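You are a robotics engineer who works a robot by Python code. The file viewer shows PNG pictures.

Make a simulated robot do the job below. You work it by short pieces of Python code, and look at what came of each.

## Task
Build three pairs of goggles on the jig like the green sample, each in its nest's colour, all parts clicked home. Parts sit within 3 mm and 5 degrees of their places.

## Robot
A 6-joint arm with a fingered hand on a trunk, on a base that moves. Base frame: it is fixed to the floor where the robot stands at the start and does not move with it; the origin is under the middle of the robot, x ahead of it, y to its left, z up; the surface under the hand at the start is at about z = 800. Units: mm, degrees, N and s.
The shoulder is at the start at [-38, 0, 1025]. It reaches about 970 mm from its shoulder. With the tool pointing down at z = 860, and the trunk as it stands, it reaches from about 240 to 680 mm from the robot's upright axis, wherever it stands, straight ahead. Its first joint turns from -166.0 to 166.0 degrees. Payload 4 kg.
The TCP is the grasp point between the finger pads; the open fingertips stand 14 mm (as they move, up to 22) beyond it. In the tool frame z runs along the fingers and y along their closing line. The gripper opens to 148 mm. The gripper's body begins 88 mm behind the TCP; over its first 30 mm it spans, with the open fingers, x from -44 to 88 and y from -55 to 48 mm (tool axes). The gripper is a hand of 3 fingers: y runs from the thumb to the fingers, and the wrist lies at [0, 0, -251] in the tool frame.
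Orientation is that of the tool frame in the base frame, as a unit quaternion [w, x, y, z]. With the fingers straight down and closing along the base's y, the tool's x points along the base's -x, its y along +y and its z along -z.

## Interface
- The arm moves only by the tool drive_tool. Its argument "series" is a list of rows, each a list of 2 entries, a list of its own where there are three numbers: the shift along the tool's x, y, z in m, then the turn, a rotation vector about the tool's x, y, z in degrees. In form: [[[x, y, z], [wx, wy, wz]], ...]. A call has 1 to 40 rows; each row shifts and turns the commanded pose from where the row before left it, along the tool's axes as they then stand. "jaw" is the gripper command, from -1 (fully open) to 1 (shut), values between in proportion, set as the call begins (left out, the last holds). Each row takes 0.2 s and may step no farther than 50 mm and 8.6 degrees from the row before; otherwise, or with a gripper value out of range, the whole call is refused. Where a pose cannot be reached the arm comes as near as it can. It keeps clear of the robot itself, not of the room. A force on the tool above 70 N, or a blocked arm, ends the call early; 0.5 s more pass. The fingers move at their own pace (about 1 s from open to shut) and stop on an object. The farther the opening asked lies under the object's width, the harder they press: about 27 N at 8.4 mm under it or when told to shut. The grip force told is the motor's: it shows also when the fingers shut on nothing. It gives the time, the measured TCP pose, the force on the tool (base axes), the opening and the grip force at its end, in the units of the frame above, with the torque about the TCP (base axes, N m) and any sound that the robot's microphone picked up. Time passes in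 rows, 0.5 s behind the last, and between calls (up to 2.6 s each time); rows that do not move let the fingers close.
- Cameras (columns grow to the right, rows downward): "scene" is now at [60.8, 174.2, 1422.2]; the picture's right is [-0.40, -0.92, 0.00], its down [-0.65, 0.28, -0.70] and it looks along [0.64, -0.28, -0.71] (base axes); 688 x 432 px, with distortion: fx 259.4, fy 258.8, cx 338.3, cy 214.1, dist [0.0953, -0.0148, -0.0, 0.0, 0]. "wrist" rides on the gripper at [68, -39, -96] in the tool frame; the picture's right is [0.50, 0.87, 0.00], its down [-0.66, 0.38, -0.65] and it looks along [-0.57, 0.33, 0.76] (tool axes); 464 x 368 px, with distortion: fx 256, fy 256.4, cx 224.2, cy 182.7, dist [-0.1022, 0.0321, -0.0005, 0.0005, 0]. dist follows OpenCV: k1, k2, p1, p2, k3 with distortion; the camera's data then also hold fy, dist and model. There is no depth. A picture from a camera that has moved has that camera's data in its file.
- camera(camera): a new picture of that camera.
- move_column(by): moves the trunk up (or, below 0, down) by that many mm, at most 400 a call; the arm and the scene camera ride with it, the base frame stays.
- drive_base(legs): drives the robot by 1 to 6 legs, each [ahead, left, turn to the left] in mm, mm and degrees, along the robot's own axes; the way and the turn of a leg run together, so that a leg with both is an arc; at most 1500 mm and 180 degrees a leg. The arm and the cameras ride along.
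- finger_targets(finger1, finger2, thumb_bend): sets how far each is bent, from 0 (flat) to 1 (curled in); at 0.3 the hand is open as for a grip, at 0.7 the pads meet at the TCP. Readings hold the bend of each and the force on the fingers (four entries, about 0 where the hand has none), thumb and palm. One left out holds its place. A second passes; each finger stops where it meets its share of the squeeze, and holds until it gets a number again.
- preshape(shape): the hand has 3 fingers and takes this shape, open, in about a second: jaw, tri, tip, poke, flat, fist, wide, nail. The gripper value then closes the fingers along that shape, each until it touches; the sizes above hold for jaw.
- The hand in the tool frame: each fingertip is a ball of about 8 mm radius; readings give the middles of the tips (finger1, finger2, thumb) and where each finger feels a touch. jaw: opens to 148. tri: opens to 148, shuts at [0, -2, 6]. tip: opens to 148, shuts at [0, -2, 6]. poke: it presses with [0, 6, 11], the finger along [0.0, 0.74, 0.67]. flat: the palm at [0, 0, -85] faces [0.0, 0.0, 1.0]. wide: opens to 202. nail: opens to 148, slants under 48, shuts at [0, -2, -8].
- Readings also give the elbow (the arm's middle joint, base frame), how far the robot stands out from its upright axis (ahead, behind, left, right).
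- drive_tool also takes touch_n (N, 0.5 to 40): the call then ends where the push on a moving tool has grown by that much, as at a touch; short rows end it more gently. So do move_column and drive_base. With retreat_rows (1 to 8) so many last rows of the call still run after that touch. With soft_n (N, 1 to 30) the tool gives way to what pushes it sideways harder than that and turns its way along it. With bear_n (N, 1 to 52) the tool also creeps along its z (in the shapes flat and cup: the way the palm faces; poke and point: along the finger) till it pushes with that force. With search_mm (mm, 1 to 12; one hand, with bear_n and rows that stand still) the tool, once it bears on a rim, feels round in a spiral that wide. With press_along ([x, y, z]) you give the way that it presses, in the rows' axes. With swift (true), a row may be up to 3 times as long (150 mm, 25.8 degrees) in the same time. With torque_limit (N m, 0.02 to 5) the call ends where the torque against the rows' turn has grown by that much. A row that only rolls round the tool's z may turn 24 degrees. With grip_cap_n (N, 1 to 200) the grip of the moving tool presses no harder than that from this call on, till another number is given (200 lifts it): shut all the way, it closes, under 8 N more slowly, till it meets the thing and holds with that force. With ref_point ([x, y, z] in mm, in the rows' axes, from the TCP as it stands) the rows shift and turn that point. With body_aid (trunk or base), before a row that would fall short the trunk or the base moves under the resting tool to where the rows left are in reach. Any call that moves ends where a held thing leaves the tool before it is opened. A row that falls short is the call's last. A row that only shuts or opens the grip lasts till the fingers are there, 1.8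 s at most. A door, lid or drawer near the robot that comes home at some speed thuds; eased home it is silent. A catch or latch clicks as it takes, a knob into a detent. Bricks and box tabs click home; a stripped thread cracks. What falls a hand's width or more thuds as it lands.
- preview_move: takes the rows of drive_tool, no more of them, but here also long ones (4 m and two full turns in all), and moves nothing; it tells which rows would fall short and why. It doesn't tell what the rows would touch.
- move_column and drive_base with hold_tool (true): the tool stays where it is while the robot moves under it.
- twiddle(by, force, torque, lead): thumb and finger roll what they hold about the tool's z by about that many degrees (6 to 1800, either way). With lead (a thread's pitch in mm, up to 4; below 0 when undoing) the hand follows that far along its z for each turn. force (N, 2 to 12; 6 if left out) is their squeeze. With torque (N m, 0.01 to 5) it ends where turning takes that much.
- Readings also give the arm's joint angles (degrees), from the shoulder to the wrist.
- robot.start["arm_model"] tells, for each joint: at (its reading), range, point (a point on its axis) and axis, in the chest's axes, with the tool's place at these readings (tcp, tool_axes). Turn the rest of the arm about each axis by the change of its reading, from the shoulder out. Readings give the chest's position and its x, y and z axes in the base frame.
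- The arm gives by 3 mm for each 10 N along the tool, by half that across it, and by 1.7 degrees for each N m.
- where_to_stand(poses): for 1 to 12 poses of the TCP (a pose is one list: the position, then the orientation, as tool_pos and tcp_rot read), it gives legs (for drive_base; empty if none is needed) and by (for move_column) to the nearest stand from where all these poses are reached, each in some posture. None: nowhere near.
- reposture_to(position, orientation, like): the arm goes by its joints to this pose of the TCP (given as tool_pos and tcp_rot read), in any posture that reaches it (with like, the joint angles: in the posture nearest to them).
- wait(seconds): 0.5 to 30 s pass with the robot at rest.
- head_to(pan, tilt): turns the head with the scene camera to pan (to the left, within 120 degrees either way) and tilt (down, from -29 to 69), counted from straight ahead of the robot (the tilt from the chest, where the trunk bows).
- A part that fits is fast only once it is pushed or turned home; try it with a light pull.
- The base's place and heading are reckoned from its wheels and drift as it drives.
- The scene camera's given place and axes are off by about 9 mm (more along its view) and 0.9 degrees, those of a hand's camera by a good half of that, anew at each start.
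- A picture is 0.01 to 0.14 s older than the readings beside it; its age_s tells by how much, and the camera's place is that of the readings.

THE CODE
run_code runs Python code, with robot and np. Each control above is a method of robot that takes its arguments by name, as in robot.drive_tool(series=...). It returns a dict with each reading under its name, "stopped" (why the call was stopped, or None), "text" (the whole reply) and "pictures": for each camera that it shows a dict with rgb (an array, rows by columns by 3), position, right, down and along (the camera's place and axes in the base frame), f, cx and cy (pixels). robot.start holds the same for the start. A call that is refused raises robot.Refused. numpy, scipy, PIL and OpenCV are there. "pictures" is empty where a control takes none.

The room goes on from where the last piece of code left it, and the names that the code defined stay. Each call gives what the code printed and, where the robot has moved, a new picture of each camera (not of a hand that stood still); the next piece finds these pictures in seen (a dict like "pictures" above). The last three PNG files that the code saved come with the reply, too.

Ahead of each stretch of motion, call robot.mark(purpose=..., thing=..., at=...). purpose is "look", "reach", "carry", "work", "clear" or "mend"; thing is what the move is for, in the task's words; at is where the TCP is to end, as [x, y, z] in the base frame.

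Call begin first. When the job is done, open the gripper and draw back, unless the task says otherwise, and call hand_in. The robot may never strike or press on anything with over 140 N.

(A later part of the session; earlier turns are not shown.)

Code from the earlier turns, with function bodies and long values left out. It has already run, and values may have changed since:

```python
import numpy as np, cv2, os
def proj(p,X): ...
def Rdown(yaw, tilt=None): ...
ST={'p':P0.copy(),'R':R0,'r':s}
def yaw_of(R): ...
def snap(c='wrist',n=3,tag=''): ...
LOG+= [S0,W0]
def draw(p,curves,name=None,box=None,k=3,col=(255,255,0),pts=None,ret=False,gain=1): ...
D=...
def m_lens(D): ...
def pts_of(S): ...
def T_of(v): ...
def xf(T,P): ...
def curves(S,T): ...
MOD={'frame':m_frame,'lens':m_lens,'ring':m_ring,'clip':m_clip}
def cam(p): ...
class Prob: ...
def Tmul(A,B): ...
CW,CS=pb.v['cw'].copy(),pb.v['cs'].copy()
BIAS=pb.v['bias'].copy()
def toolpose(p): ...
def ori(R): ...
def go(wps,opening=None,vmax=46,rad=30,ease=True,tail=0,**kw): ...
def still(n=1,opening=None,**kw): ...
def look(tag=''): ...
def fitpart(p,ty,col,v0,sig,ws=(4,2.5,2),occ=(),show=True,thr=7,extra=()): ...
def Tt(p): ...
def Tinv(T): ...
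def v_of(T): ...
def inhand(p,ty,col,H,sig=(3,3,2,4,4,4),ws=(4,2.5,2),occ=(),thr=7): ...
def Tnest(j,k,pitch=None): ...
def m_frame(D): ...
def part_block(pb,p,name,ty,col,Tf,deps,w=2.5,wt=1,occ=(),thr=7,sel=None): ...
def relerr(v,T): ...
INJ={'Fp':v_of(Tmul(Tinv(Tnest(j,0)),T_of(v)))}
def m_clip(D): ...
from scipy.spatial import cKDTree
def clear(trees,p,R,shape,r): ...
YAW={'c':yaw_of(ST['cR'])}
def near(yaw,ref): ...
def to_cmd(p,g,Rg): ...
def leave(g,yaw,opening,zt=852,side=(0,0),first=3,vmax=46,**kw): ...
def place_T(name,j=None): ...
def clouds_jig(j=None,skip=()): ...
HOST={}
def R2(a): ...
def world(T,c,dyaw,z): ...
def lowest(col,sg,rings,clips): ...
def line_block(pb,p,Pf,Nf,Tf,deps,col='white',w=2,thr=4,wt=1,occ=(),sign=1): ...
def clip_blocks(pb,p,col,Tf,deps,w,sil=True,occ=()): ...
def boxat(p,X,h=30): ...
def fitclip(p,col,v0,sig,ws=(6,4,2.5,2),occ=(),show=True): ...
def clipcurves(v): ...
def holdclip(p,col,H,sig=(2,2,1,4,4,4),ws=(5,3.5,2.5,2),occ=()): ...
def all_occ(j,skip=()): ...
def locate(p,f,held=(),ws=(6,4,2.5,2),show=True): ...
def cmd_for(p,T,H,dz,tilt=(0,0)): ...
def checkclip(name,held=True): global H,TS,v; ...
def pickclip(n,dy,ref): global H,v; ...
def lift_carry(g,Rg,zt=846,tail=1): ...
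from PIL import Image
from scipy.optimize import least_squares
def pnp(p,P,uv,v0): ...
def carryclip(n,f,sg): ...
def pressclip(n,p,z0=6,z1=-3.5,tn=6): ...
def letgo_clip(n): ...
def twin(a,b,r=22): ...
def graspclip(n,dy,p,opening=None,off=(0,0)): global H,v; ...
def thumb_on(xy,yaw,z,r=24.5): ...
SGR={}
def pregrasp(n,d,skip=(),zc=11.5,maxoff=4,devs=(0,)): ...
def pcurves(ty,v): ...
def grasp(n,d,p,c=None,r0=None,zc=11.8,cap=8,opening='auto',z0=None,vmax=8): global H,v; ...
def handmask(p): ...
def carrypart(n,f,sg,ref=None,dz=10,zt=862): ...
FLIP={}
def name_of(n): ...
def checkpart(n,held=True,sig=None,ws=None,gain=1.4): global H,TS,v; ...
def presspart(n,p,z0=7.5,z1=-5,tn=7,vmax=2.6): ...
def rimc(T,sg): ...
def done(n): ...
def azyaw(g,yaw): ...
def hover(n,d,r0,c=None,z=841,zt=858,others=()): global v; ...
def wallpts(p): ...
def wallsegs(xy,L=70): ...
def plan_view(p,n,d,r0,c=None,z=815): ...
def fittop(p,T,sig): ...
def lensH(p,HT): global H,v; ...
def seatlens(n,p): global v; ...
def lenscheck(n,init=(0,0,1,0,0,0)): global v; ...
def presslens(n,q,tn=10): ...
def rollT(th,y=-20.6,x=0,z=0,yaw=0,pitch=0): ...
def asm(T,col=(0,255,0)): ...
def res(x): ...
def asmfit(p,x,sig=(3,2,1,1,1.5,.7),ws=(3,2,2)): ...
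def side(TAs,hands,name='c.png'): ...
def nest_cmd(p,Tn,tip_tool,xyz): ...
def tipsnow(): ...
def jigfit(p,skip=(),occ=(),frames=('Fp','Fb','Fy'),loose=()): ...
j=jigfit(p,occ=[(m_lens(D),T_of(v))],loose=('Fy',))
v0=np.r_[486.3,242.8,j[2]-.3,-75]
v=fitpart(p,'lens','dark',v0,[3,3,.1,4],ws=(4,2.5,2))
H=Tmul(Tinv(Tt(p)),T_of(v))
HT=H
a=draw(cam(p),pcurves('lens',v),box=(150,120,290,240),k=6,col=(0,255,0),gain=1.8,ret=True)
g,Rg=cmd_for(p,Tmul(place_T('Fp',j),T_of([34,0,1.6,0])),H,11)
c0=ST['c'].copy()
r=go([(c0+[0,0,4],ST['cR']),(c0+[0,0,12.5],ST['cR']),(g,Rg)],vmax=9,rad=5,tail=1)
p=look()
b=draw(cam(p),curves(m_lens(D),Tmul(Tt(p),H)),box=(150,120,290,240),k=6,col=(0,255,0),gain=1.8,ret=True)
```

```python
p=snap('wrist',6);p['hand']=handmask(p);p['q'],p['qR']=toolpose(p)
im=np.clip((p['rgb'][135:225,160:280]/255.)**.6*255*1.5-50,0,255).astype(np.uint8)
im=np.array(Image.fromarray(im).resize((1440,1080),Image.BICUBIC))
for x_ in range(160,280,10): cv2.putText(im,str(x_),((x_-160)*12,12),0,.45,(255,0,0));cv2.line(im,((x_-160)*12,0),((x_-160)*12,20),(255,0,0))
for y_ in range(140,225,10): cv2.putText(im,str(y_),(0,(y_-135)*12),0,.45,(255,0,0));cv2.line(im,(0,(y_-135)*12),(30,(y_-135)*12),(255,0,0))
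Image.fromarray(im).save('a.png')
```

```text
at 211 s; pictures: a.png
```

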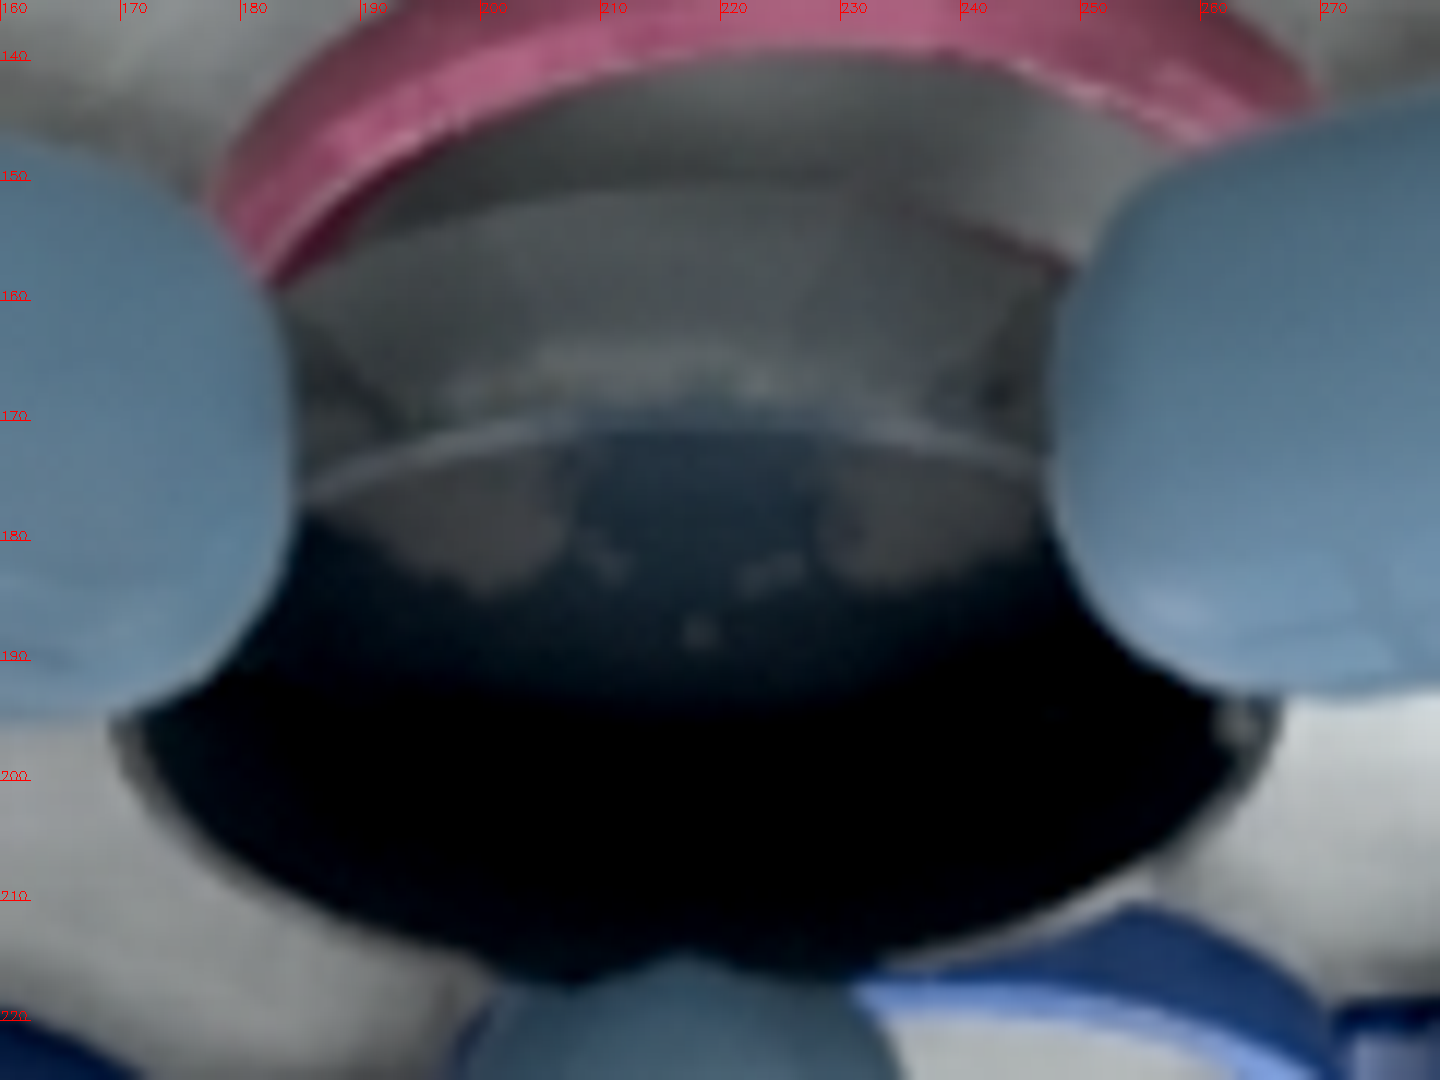

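```python
cv=lambda L:np.array(L)/12+[160,135]-.5
PI=cv([(145,725),(165,790),(225,865),(330,925),(440,960),(900,955),(1020,915),(1130,855),(1210,785),(310,508),(400,475),(520,442),(620,430),(720,428),(830,435),(950,460),(1030,480)])
PO=cv([(108,725),(135,790),(1283,715),(1260,775),(310,485),(420,440),(540,415),(880,415),(1030,455)])
PB=cv([(290,292),(400,235),(520,200),(650,184),(800,184),(900,200),(1000,232),(1070,265)])
th=np.linspace(0,2*np.pi,720)
def dist(c,T,a,b,z,pts):
    uv=proj(c,xf(T,np.c_[a*np.cos(th),b*np.sin(th),np.full(720,z)]));i=cKDTree(uv).query(pts)[1];i=np.clip(i,0,718);t=uv[i+1]-uv[i];t/=np.linalg.norm(t,axis=1)[:,None];d=pts-uv[i];return d[:,0]*t[:,1]-d[:,1]*t[:,0]
c=cam(p);v0=v_of(Tmul(Tt(p),HT))
def res(x,sd):
    T=T_of(x[:6]);a,b,h,t=x[6:]
    return np.r_[dist(c,T,a-t,b-t,h,PI)/.4,dist(c,T,a,b,h,PO)/.5,dist(c,T,a,b,0,PB)/.5,(x[2]-v0[2])/sd[0],(x[4:6]-v0[4:6])/sd[1],(x[6:9]-[23.7,16.8,13.2])/sd[2],(t-1.3)/.5]
for sd in((.5,.5,.4),(3,.5,.05),(.5,5,.05),(3,5,.05)):
    rr=least_squares(res,np.r_[v0,23.7,16.8,13.2,1.3],args=(sd,));x=rr.x;Hx=Tmul(Tinv(Tt(p)),T_of(x[:6]));print(sd,Hx[0].round(2),v_of((Hx[0],Rdown(0).as_matrix()@Hx[1]))[3:].round(1),x[6:].round(2),round(rr.cost,1))
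j=jigfit(p,occ=[(m_lens(D),T_of(x[:6]))],loose=('Fy',))
```

```text
(0.5, 0.5, 0.4) [-2.75  1.69  8.74] [123.3   0.4   0.3] [23.2  16.65 13.54  1.38] 10.1
(3, 0.5, 0.05) [-3.48  2.12  9.45] [123.6   0.5   0.2] [23.66 16.83 13.23  1.46] 14.9
(0.5, 5, 0.05) [-3.14  2.01  9.17] [124.5   1.   -0.3] [23.65 16.83 13.21  1.42] 14.9
(3, 5, 0.05) [-3.36  2.08  9.44] [123.8   1.    0.1] [23.66 16.84 13.23  1.39] 13.9
   jig [446.18 273.96 811.2  -88.8   -0.07   0.14] {'Fp': [0.12, -0.37, -0.03], 'Fb': [0.41, -0.41, -0.09], 'Fy': [-10.83, 19.96, 11.03]} 0.26 371
at 211 s; pictures: none, as the robot has not moved
```

```python
H=(np.array([-2.8,1.75,8.75]),Rdown(0).as_matrix()@T_of([0,0,0,123.3])[1])
Tf=locate(p,'Fp',[(m_lens(D),Tmul(Tt(p),H))]);TS=Tmul(Tf,T_of([34,0,1.6,0]));relerr(v_of(Tmul(Tt(p),H)),TS)
g,Rg=cmd_for(p,TS,H,0);robot.mark(purpose='work',thing='lens',at=list(g))
r=go([(g+[0,0,7.5],Rg),(g+[0,0,-4],Rg)],vmax=2.5,ease=False,rad=1,touch_n=6,grip_cap_n=8)
print('HEARD',r.get('heard'),r['fingertips'])
p=look();Tf=locate(p,'Fp',[(m_lens(D),Tmul(Tt(p),H))]);TS=Tmul(Tf,T_of([34,0,1.6,0]));relerr(v_of(Tmul(Tt(p),H)),TS)
draw(cam(p),curves(m_lens(D),Tmul(Tt(p),H))+[(c,(255,255,0)) for c in curves(m_lens(D),TS)],'a.png',box=(150,120,290,240),k=7,col=(0,255,0),gain=1.8)
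```

```text
jig [446.18 273.96 811.2  -88.8   -0.07   0.14] Fp in nest [ 0.12 -0.37 -0.03] rms 0.26 n 371
   part in its place: along -3.44 across -0.81 up 11.64 yaw -2.94 tilt 0.2 -0.2
t 213.0 F [-0.1, 0.4, 1.7] T [-0.01, 0.03, 0.01] open 34.5 grip 8.1 ff [5.7, 6.8, 3.9] stop stopped in row 7: the force on the tool changed by as much as was asked; the commanded pose now lies on the row's line, as far along as the tool got {'touch': [[15.7, 12.1, -2.0], [-18.8, 10.9, -3.2], [-4.5, -20.4, -2.8]], 'heard': 'snap'}
   at [450.3 240.4 821.6] [147.55   0.12   0.42] off cmd [0. 0. 0.] [0. 0. 0.]
HEARD snap [[21.2, 11.3, -8.8], [-22.2, 11.5, -8.6], [-0.1, -25.4, -9.3]]
   jig [446.5  275.16 811.47 -88.88   0.1    0.14] Fp in nest [ 0.03 -0.22 -0.12] rms 0.26 n 340
   part in its place: along 0.69 across 0.10 up -0.38 yaw -0.15 tilt 0.0 0.3
at 213 s; pictures: scene, wrist, a.png
```

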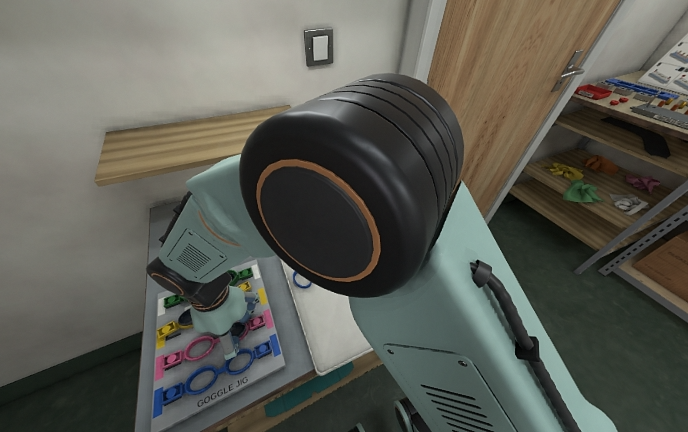

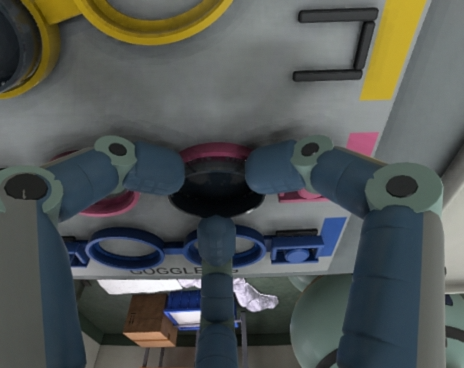

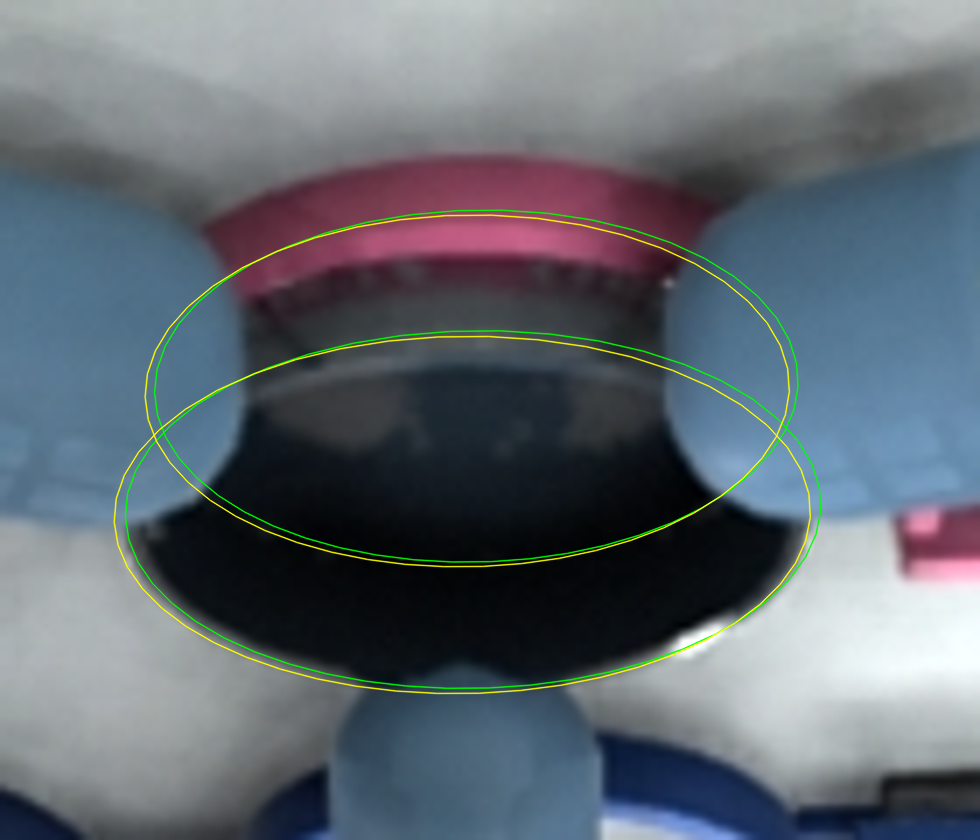

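```python
done('L1')
D['la'],D['lb'],D['lh']=23.45,16.7,13.4
robot.mark(purpose='clear',thing='lens',at=[450,240,838])
r=still(1,opening=44,grip_cap_n=200)
TL2=Tmul(place_T('Fy'),T_of([-34,0,2.8,0]));g,Rg=world(TL2,SGR['lens',-120][0],-120,v_of(TL2)[2]+8.7);print(g,clear(clouds_jig(skip=('L2','Fy')),g,Rg,'nail',30))
robot.mark(purpose='mend',thing='yellow frame',at=list(g))
r=leave(g+[0,0,17],near(yaw_of(Rg),-200),44,zt=846,first=4)
p=look();j=jigfit(p,loose=('Fy',));Tn=Tnest(j,1)
draw(cam(p),asm(place_T('Fy',j)),'a.png',box=(60,40,464,260),k=4,gain=1.5)
```

```text
t 214.3 F [-0.3, -0.5, -0.2] T [0.01, 0.0, 0.02] open 42.7 grip 0.1 ff [0.0, 0.1, 0.0] stop None {'mean force': [-0.05, 0.35, 0.21]}
   at [450.2 240.3 821.4] [147.53   0.15   0.45] off cmd [-0.  -0.  -0.1] [-0.02  0.03  0.03]
[521.27357551 320.79285192 823.64383686] [(3.0, 'Cy1', 2), (3.4, 'sample', 0), (10.7, 'Fp', 1)]
t 216.2 F [0.1, 0.0, -0.2] T [-0.01, 0.01, -0.01] open 42.8 grip 0.0 ff [0.0, 0.0, 0.0] stop None 
   at [521.1 320.1 841.8] [162.32  -0.31   0.11] off cmd [-0.2 -0.7  1.1] [ 0.1  -0.31  0.11]
   jig [446.07 274.77 812.12 -88.95  -0.02   0.1 ] {'Fp': [0.1, 0.02, -0.11], 'Fb': [0.3, -0.52, -0.12], 'Fy': [-9.26, 17.2, 14.48]} 0.19 392
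at 216 s; pictures: scene, wrist, a.png
```

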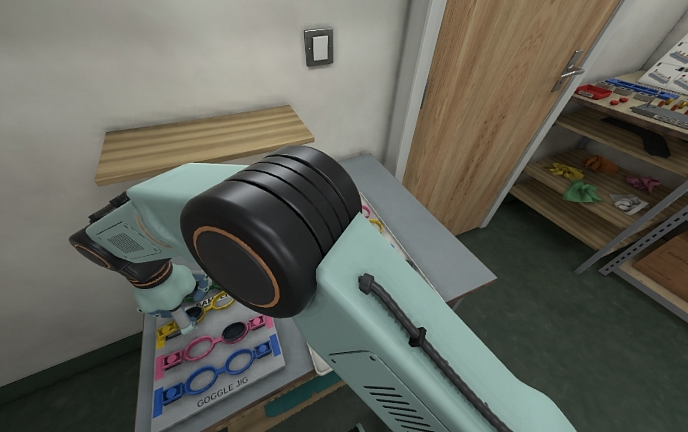

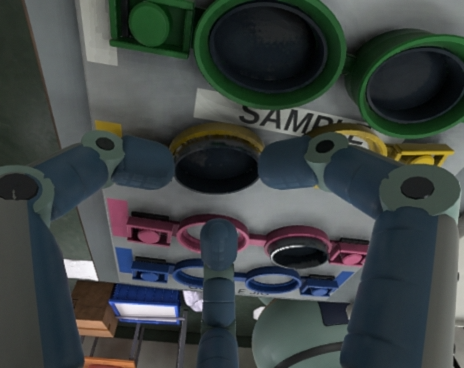

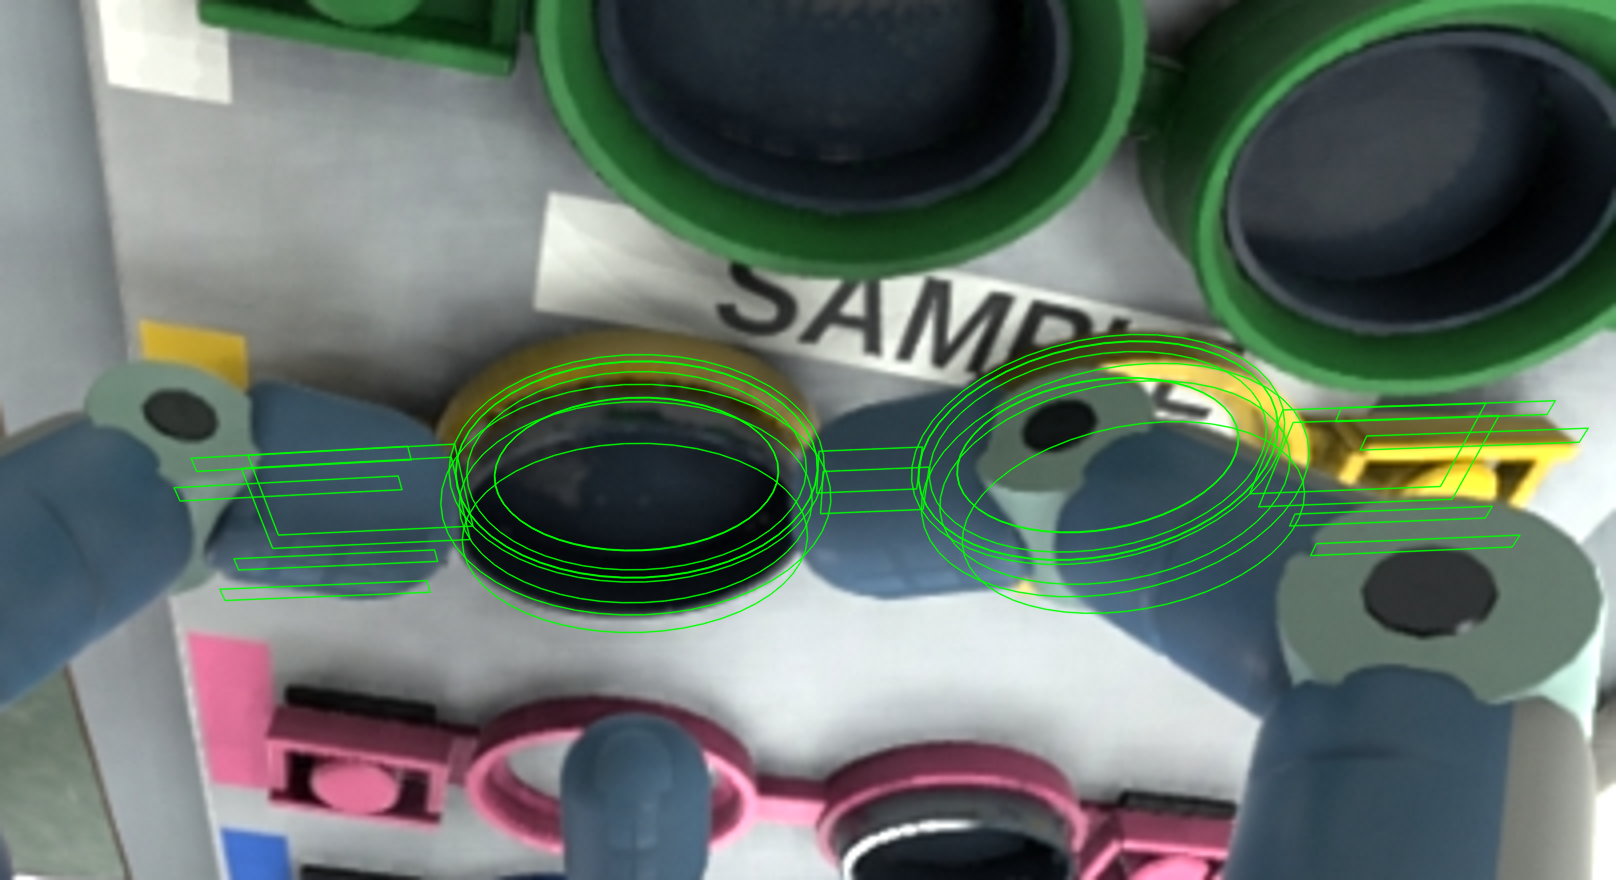

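```python
jn=j.copy();INJ['Fy'][[0,1,3]]=[-10.2,19.4,11.3]
cands=[q_ for q_ in LOG if q_['cam']=='wrist' and abs(q_['tp'][0]-488.5)<2 and q_['tp'][2]>830];print(len(cands))
Ls=INJ.pop('L1');res_=[]
for q_ in cands:
    jq=jigfit(q_,occ=[(m_lens(D),T_of([486,242.5,812.5,-77]))],loose=('Fy',));Tq=Tnest(jq,1)
    pb=Prob();pb.add('cw',CW,1e-6);pb.add('bias',BIAS,1e-6);pb.add('x',[-10.2,19.4,1,11.3,0,1],[2,2,1.5,1,3,2])
    for w in(5,3,2,2):
        T=Tmul(Tq,T_of(pb.v['x']));oc=[(m_lens(D),Tmul(T,T_of([-34,0,1.8,0])))]+[(m_clip(D),Tmul(T,T_of([s_*80.8,0,4.4,0]))) for s_ in(-1,1)]
        pb.bl=[];part_block(pb,q_,'x','frame','yellow',lambda v:Tmul(Tq,T_of(v['x'])),['x'],w=w,occ=oc)
        for s_ in(-1,1): part_block(pb,q_,'x','clip','yellow',lambda v,s_=s_:Tmul(Tmul(Tq,T_of(v['x'])),T_of([s_*80.8,0,4.4,0])),['x'],w=w,occ=[(m_frame(D),T)])
        pb.solve(2,c=.7)
    print(pb.v['x'].round(2),pb.rms,pb.n);res_.append(pb.v['x'].copy())
INJ['L1']=Ls;xF=np.mean(res_,0);INJ['Fy'][[0,1,3]]=xF[[0,1,3]]
j=jigfit(p,frames=('Fp','Fb'));TF=Tmul(Tnest(j,1),T_of(xF))
draw(cam(p),asm(TF),'a.png',box=(60,40,464,260),k=4,gain=1.5)
```

```text
2
   jig [446.37 274.93 813.36 -88.85   0.12   0.1 ] {'Fp': [0.49, -0.28, -0.11], 'Fb': [0.79, -0.28, -0.15], 'Fy': [-10.25, 19.4, 11.2]} 0.26 562
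[-10.18  19.53   1.07  11.18  -1.12   0.97] 0.2704278472432121 203
   jig [447.11 274.47 813.41 -88.64   0.13   0.07] {'Fp': [0.71, -0.13, -0.13], 'Fb': [0.73, -0.35, -0.22], 'Fy': [-9.97, 19.41, 11.36]} 0.27 543
[-9.92 19.57  0.69 11.2  -1.77  0.74] 0.2586040800701421 172
   jig [446.09 274.76 812.14 -88.95  -0.     0.1 ] {'Fp': [0.09, 0.02, -0.11], 'Fb': [0.3, -0.53, -0.12]} 0.19 373
at 216 s; pictures: a.png
```

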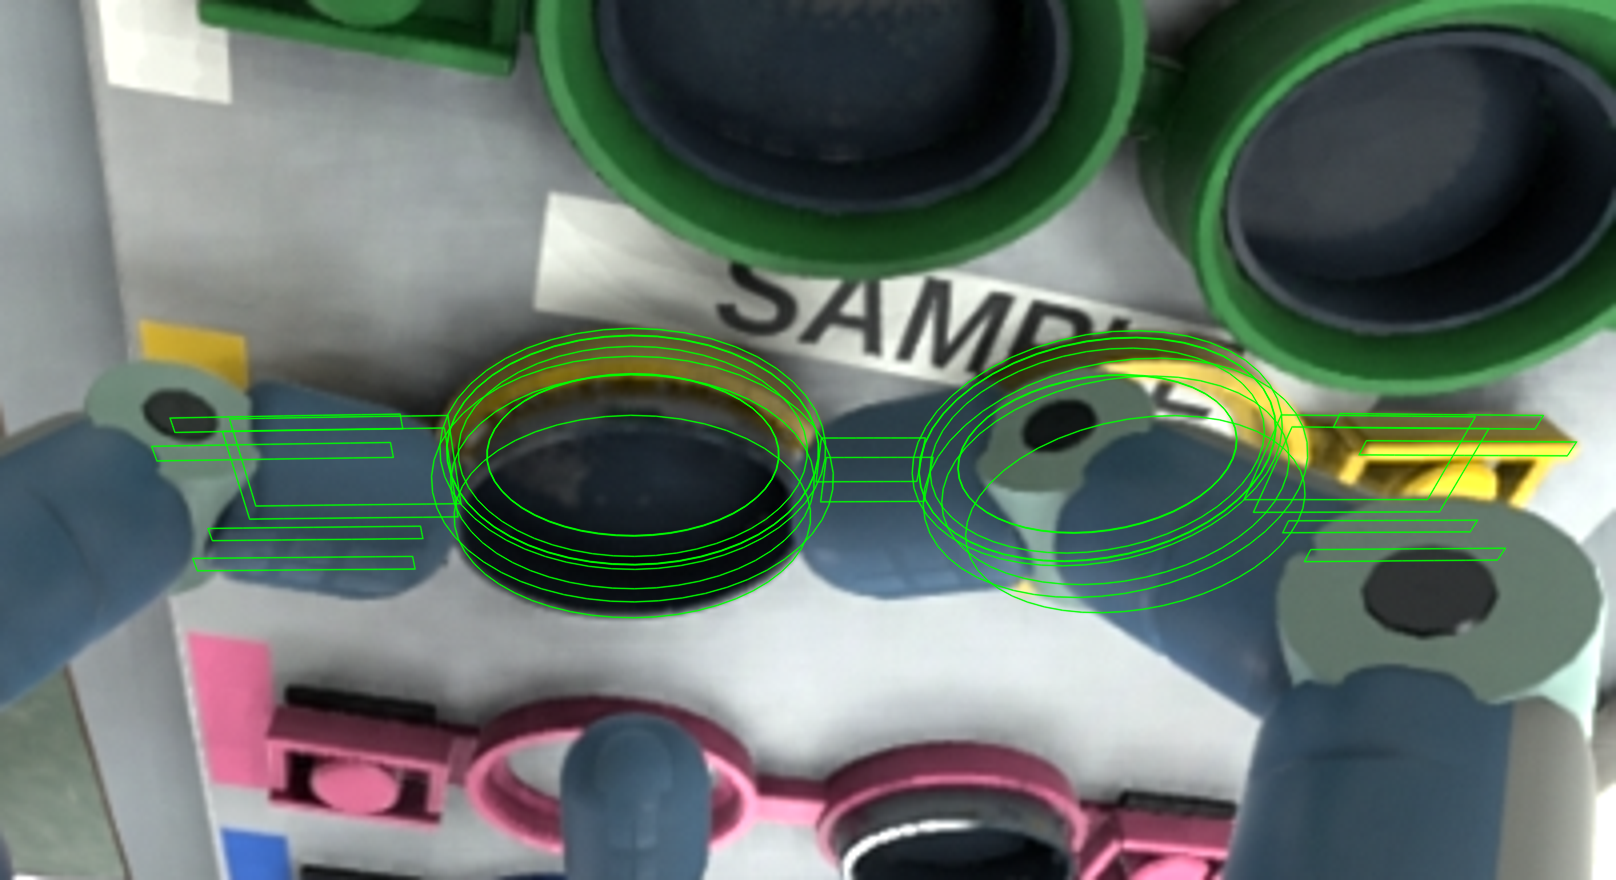

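```python
TL=Tmul(TF,T_of([-34,0,1.8,0]));vl=v_of(TL)
g,Rg=to_cmd(p,*world(TL,SGR['lens',-120][0],-120,vl[2]+8.0))
r=go([(g+[0,0,8],Rg),(g,Rg)],vmax=7,rad=2)
def framefit(p,T,sig,ws=(5,3,2,2),lenses=(-1,),col='yellow',occ=()):
    pb=Prob();pb.add('cw',CW,1e-6);pb.add('bias',BIAS,1e-6);pb.add('x',np.zeros(6),sig)
    piv=T_of([-34,0,10,0]);TT=lambda x:Tmul(Tmul(Tmul(T,piv),T_of(x)),Tinv(piv))
    for w in ws:
        T_=TT(pb.v['x']);ol=[(m_lens(D),Tmul(T_,T_of([s_*34,0,1.8,0]))) for s_ in lenses];oc=ol+[(m_clip(D),Tmul(T_,T_of([s_*80.8,0,4.4,0]))) for s_ in(-1,1)]
        pb.bl=[];part_block(pb,p,'x','frame',col,lambda v:TT(v['x']),['x'],w=w,occ=oc+list(occ))
        for s_ in(-1,1): part_block(pb,p,'x','clip',col,lambda v,s_=s_:Tmul(TT(v['x']),T_of([s_*80.8,0,4.4,0])),['x'],w=w,occ=[(m_frame(D),T_)]+list(occ))
        for s_ in lenses: part_block(pb,p,'x','lens','dark',lambda v,s_=s_:Tmul(TT(v['x']),T_of([s_*34,0,1.8,0])),['x'],w=min(w,3),occ=[],sel=pts_of(m_lens(D))[:,2]>5,wt=.3)
        pb.solve(2,c=.7)
    print('   frame change',pb.v['x'].round(2),'sd',pb.sd['x'].round(2),round(pb.rms,2),pb.n);return TT(pb.v['x'])
if max(r['finger forces'])<1.5:
    p=look();HF=Tmul(Tinv(Tt(p)),framefit(p,TF,(2,2,2,.3,.3,.3)))
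    r=still(2,opening=0,grip_cap_n=8)
    r=go([(ST['c']+[0,0,6],ST['cR'])],vmax=3,tail=1)
    p=look();TF2=framefit(p,Tmul(Tt(p),HF),(1.5,1.5,1,3,2,2),ws=(8,6,4,3,2));HF=Tmul(Tinv(Tt(p)),TF2)
    draw(cam(p),asm(TF2),'a.png',box=(0,60,464,280),k=4,gain=1.5)
```

```text
t 217.7 F [-0.6, 0.2, 0.7] T [0.01, 0.01, -0.01] open 42.8 grip 0.0 ff [0.1, 0.0, 0.0] stop None 
   at [521.6 319.6 823.4] [162.22  -0.29   0.16] off cmd [ 0.7 -1.2  1.2] [ 0.09 -0.29  0.16]
   frame change [0.86 1.43 1.51 0.   0.02 0.42] sd [0.1  0.16 0.16 0.14 0.28 0.15] 0.26 62
t 218.8 F [0.2, 0.3, -0.8] T [-0.01, -0.01, 0.04] open 35.3 grip 8.1 ff [4.7, 5.1, 3.9] stop None {'mean force': [-0.07, 0.01, 0.11], 'touch': [[14.6, 12.9, -2.2], [-16.4, 11.3, -5.8], [-4.0, -19.8, -3.3]]}
   at [521.6 319.6 823.4] [162.23  -0.28   0.15] off cmd [ 0.7 -1.2  1.2] [ 0.1  -0.28  0.15]
t 220.2 F [-0.9, -0.6, 0.3] T [0.04, 0.02, 0.04] open 34.8 grip 8.1 ff [4.9, 5.8, 3.9] stop None {'touch': [[15.3, 13.1, -1.9], [-18.2, 10.4, -6.0], [-3.9, -19.7, -3.9]]}
   at [521.7 320.6 828.6] [162.24  -0.35   0.11] off cmd [ 0.8 -0.2  0.4] [ 0.11 -0.35  0.11]
   frame change [-0.42 -1.83  0.03 -0.27  0.52  0.85] sd [0.13 0.21 0.23 0.2  0.45 0.21] 0.27 60
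at 220 s; pictures: scene, wrist, a.png
```

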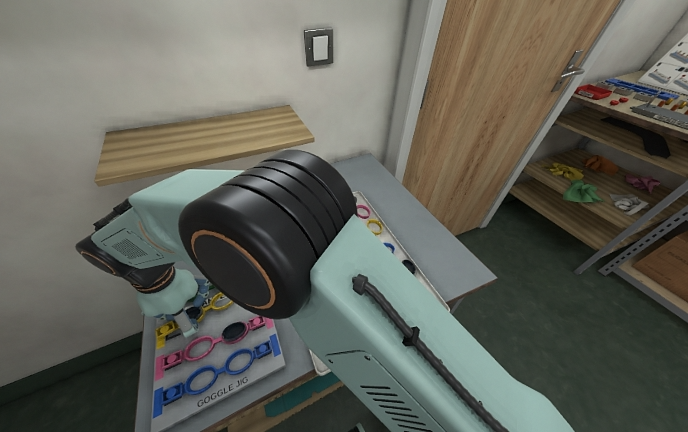

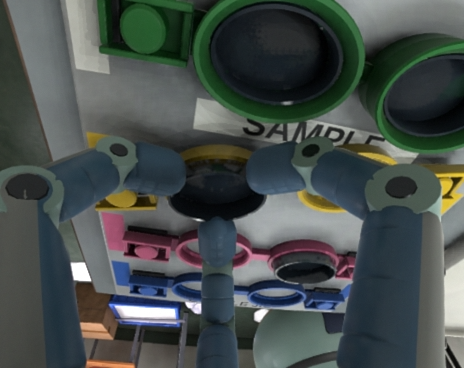

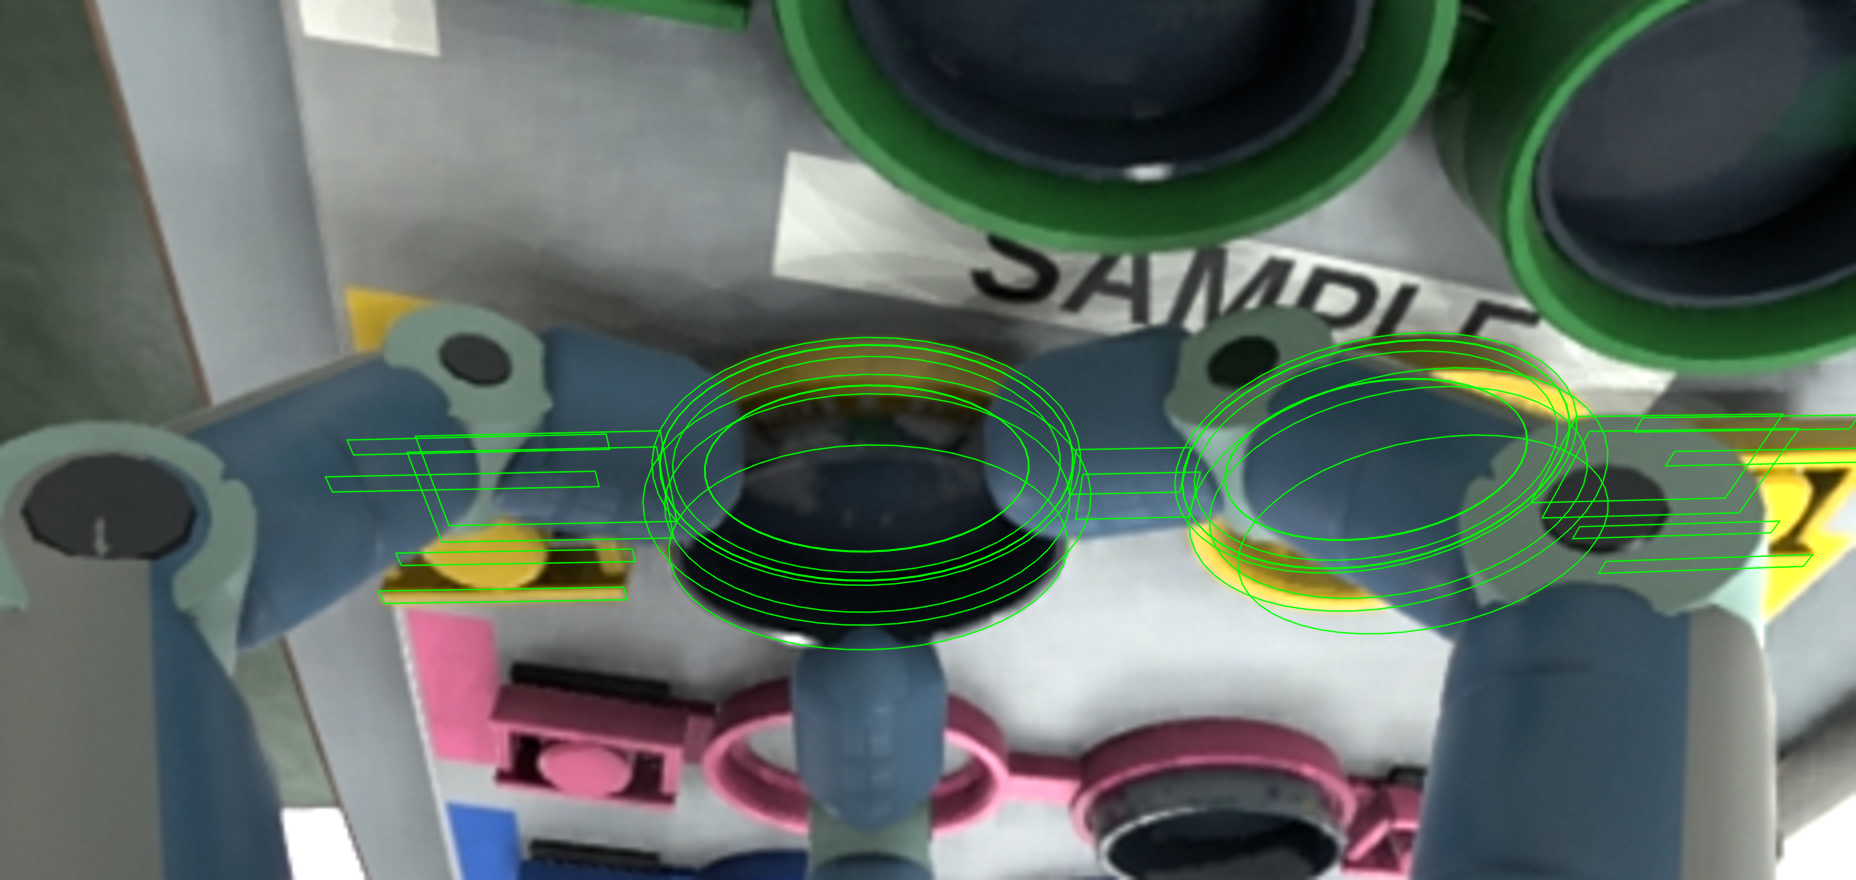

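```python
SKY=('Fy','L2','Cy1','Cy2')
def asmocc(T): return [(m_frame(D),T),(m_lens(D),Tmul(T,T_of([-34,0,1.8,0])))]+[(m_clip(D),Tmul(T,T_of([s_*80.8,0,4.4,0]))) for s_ in(-1,1)]
j=jigfit(p,frames=('Fp','Fb'),skip=SKY,occ=asmocc(TF2));Tn=Tnest(j,1);relerr(v_of(TF2),Tn)
g,Rg=cmd_for(p,Tn,HF,5.5);print(g-ST['c'],ori(Rg))
r=go([(g,Rg)],vmax=8,tail=1);YAW['c']=near(yaw_of(Rg),-200)
p=look();TF2=framefit(p,Tmul(Tt(p),HF),(.5,.5,.5,1,1,1),ws=(4,3,2));HF=Tmul(Tinv(Tt(p)),TF2)
j=jigfit(p,frames=('Fp','Fb'),skip=SKY,occ=asmocc(TF2));Tn=Tnest(j,1);e=relerr(v_of(TF2),Tn)
draw(cam(p),asm(TF2)+[(c,(255,0,0)) for c in curves(MOD['brk'](D),Tn)],'a.png',box=(0,60,464,280),k=4,gain=1.5)
ps=snap('scene');draw(cam(ps),[],'b.png',box=(150,265,290,365),k=8,gain=1.3)
```

```text
jig [447.89 274.29 812.78 -88.92  -0.1   -0.  ] {'Fp': [0.03, 0.05, -0.06], 'Fb': [0.25, -0.42, -0.21]} 0.2 316
   part in its place: along -11.19 across 17.50 up 6.42 yaw 10.84 tilt -0.9 2.2
[-11.02938028 -11.17061075  -2.11453435] [151.23   0.9   -2.17]
t 221.8 F [0.7, 0.4, 0.0] T [0.0, 0.0, -0.01] open 35.0 grip 5.4 ff [3.7, 4.6, 1.8] stop None {'touch': [[15.4, 12.3, -1.9], [-18.5, 10.4, -6.5], [-3.3, -18.7, -4.0]]}
   at [508.1 309.1 827.1] [151.46   0.74  -2.17] off cmd [-1.8 -0.5  1. ] [ 0.23 -0.16  0.  ]
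   frame change [-0.06 -0.11 -0.23 -0.69  0.29  0.21] sd [0.12 0.15 0.19 0.14 0.32 0.16] 0.21 63
   jig [445.79 274.49 812.45 -88.75  -0.07  -0.02] {'Fp': [0.19, 0.02, -0.0], 'Fb': [0.17, -0.32, -0.2]} 0.2 329
   part in its place: along 0.59 across -0.87 up 6.16 yaw -0.73 tilt 0.4 0.0
at 222 s; pictures: scene, wrist, a.png, b.png
```

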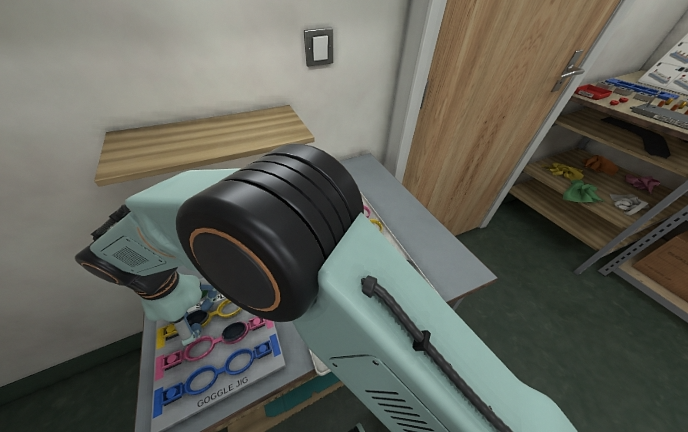

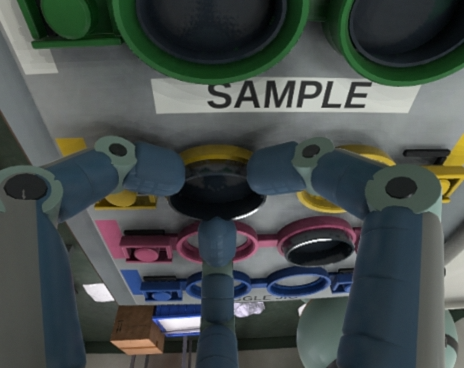

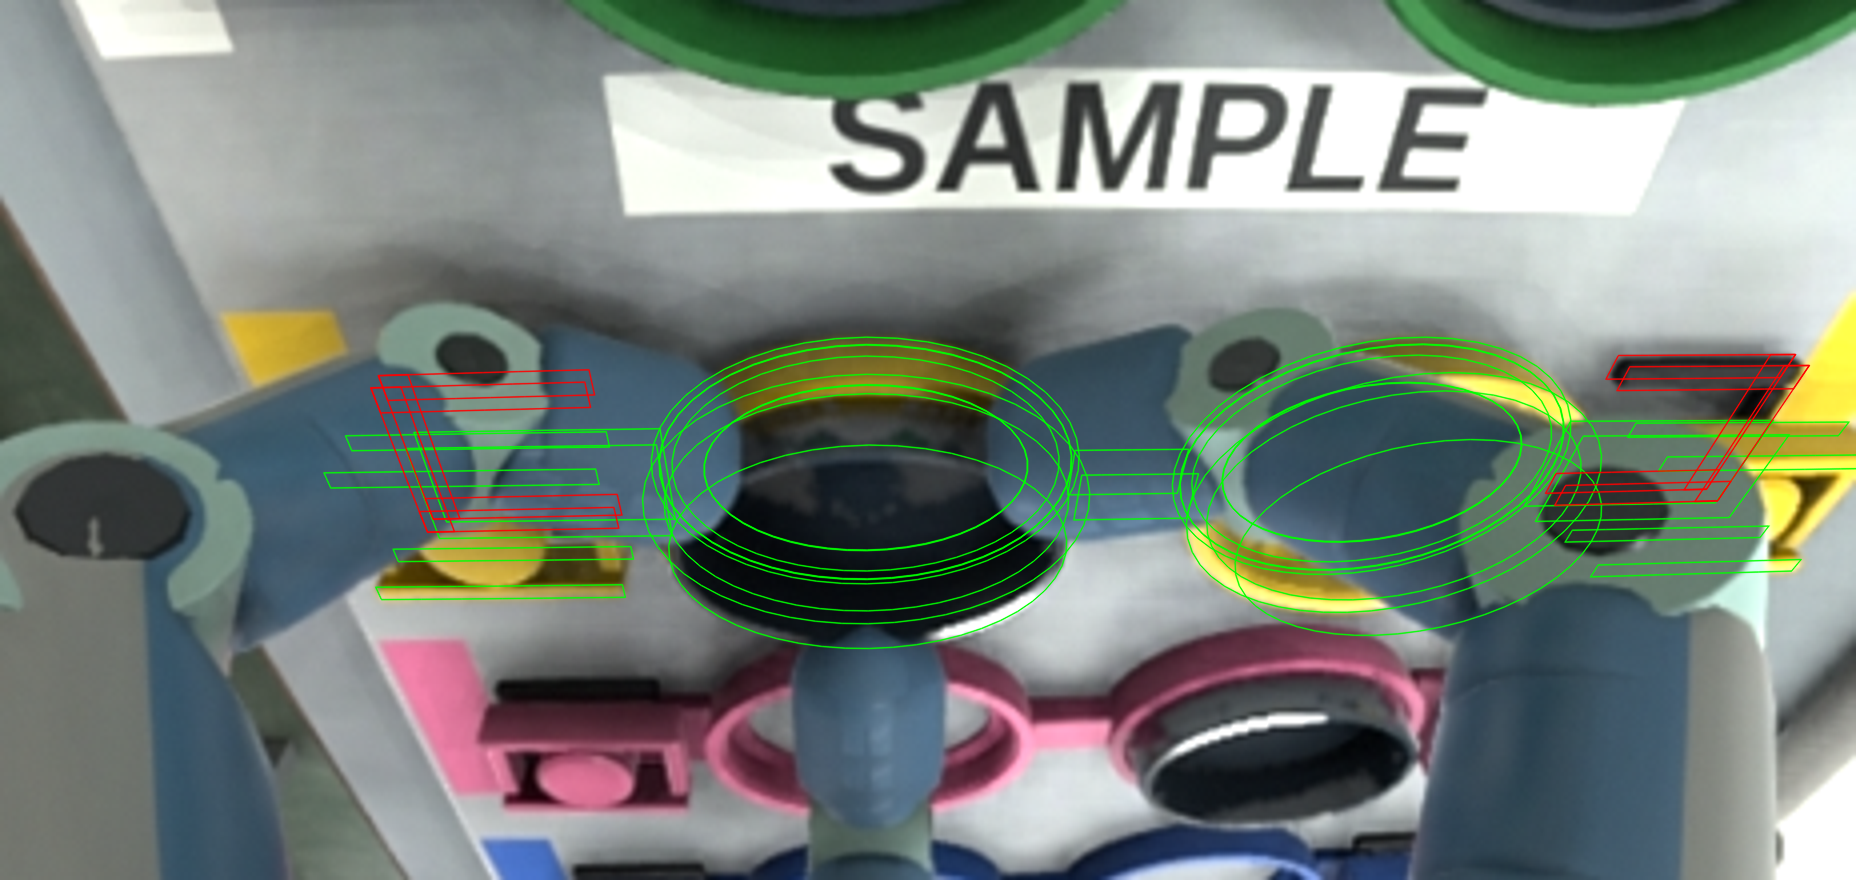

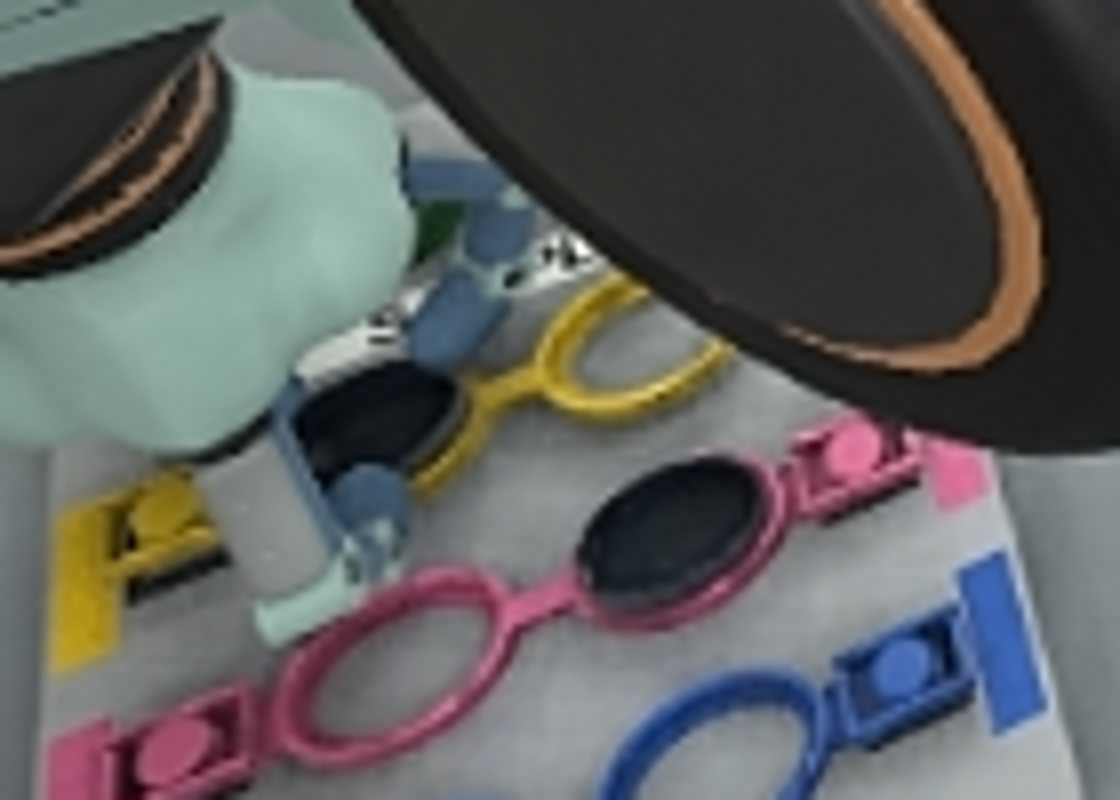

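```python
g,Rg=cmd_for(p,Tn,HF,0)
r=go([(g+[0,0,4],Rg),(g+[0,0,-1.5],Rg)],vmax=1.8,ease=False,rad=1,touch_n=2.5)
p=look();TF2=framefit(p,Tmul(Tt(p),HF),(.5,.5,.5,1,1,1),ws=(4,3,2));HF=Tmul(Tinv(Tt(p)),TF2)
j=jigfit(p,frames=('Fp','Fb'),skip=SKY,occ=asmocc(TF2));Tn=Tnest(j,1);e=relerr(v_of(TF2),Tn)
draw(cam(p),asm(TF2)+[(c,(255,0,0)) for c in curves(MOD['brk'](D),Tn)],'a.png',box=(0,60,464,280),k=4,gain=1.5)
```

```text
t 223.3 F [-0.5, 0.3, 0.0] T [0.03, 0.0, -0.03] open 35.3 grip 6.7 ff [4.1, 5.3, 2.9] stop stopped in row 5: the force on the tool changed by as much as was asked; the commanded pose now lies on the row's line, as far along as the tool got {'touch': [[15.1, 13.3, -2.2], [-17.6, 11.4, -6.0], [-4.2, -19.1, -2.6]]}
   at [510.9 310.3 822. ] [152.05   0.73  -2.07] off cmd [0. 0. 0.] [0. 0. 0.]
   frame change [ 0.14 -0.38  0.06  0.31  0.61  0.38] sd [0.13 0.21 0.23 0.14 0.34 0.12] 0.39 59
   jig [447.49 274.69 811.57 -88.7   -0.07   0.02] {'Fp': [0.06, 0.08, 0.03], 'Fb': [0.13, -0.17, -0.19]} 0.21 300
   part in its place: along -0.21 across 0.51 up 1.67 yaw 0.13 tilt 1.0 0.5
at 223 s; pictures: scene, wrist, a.png
```

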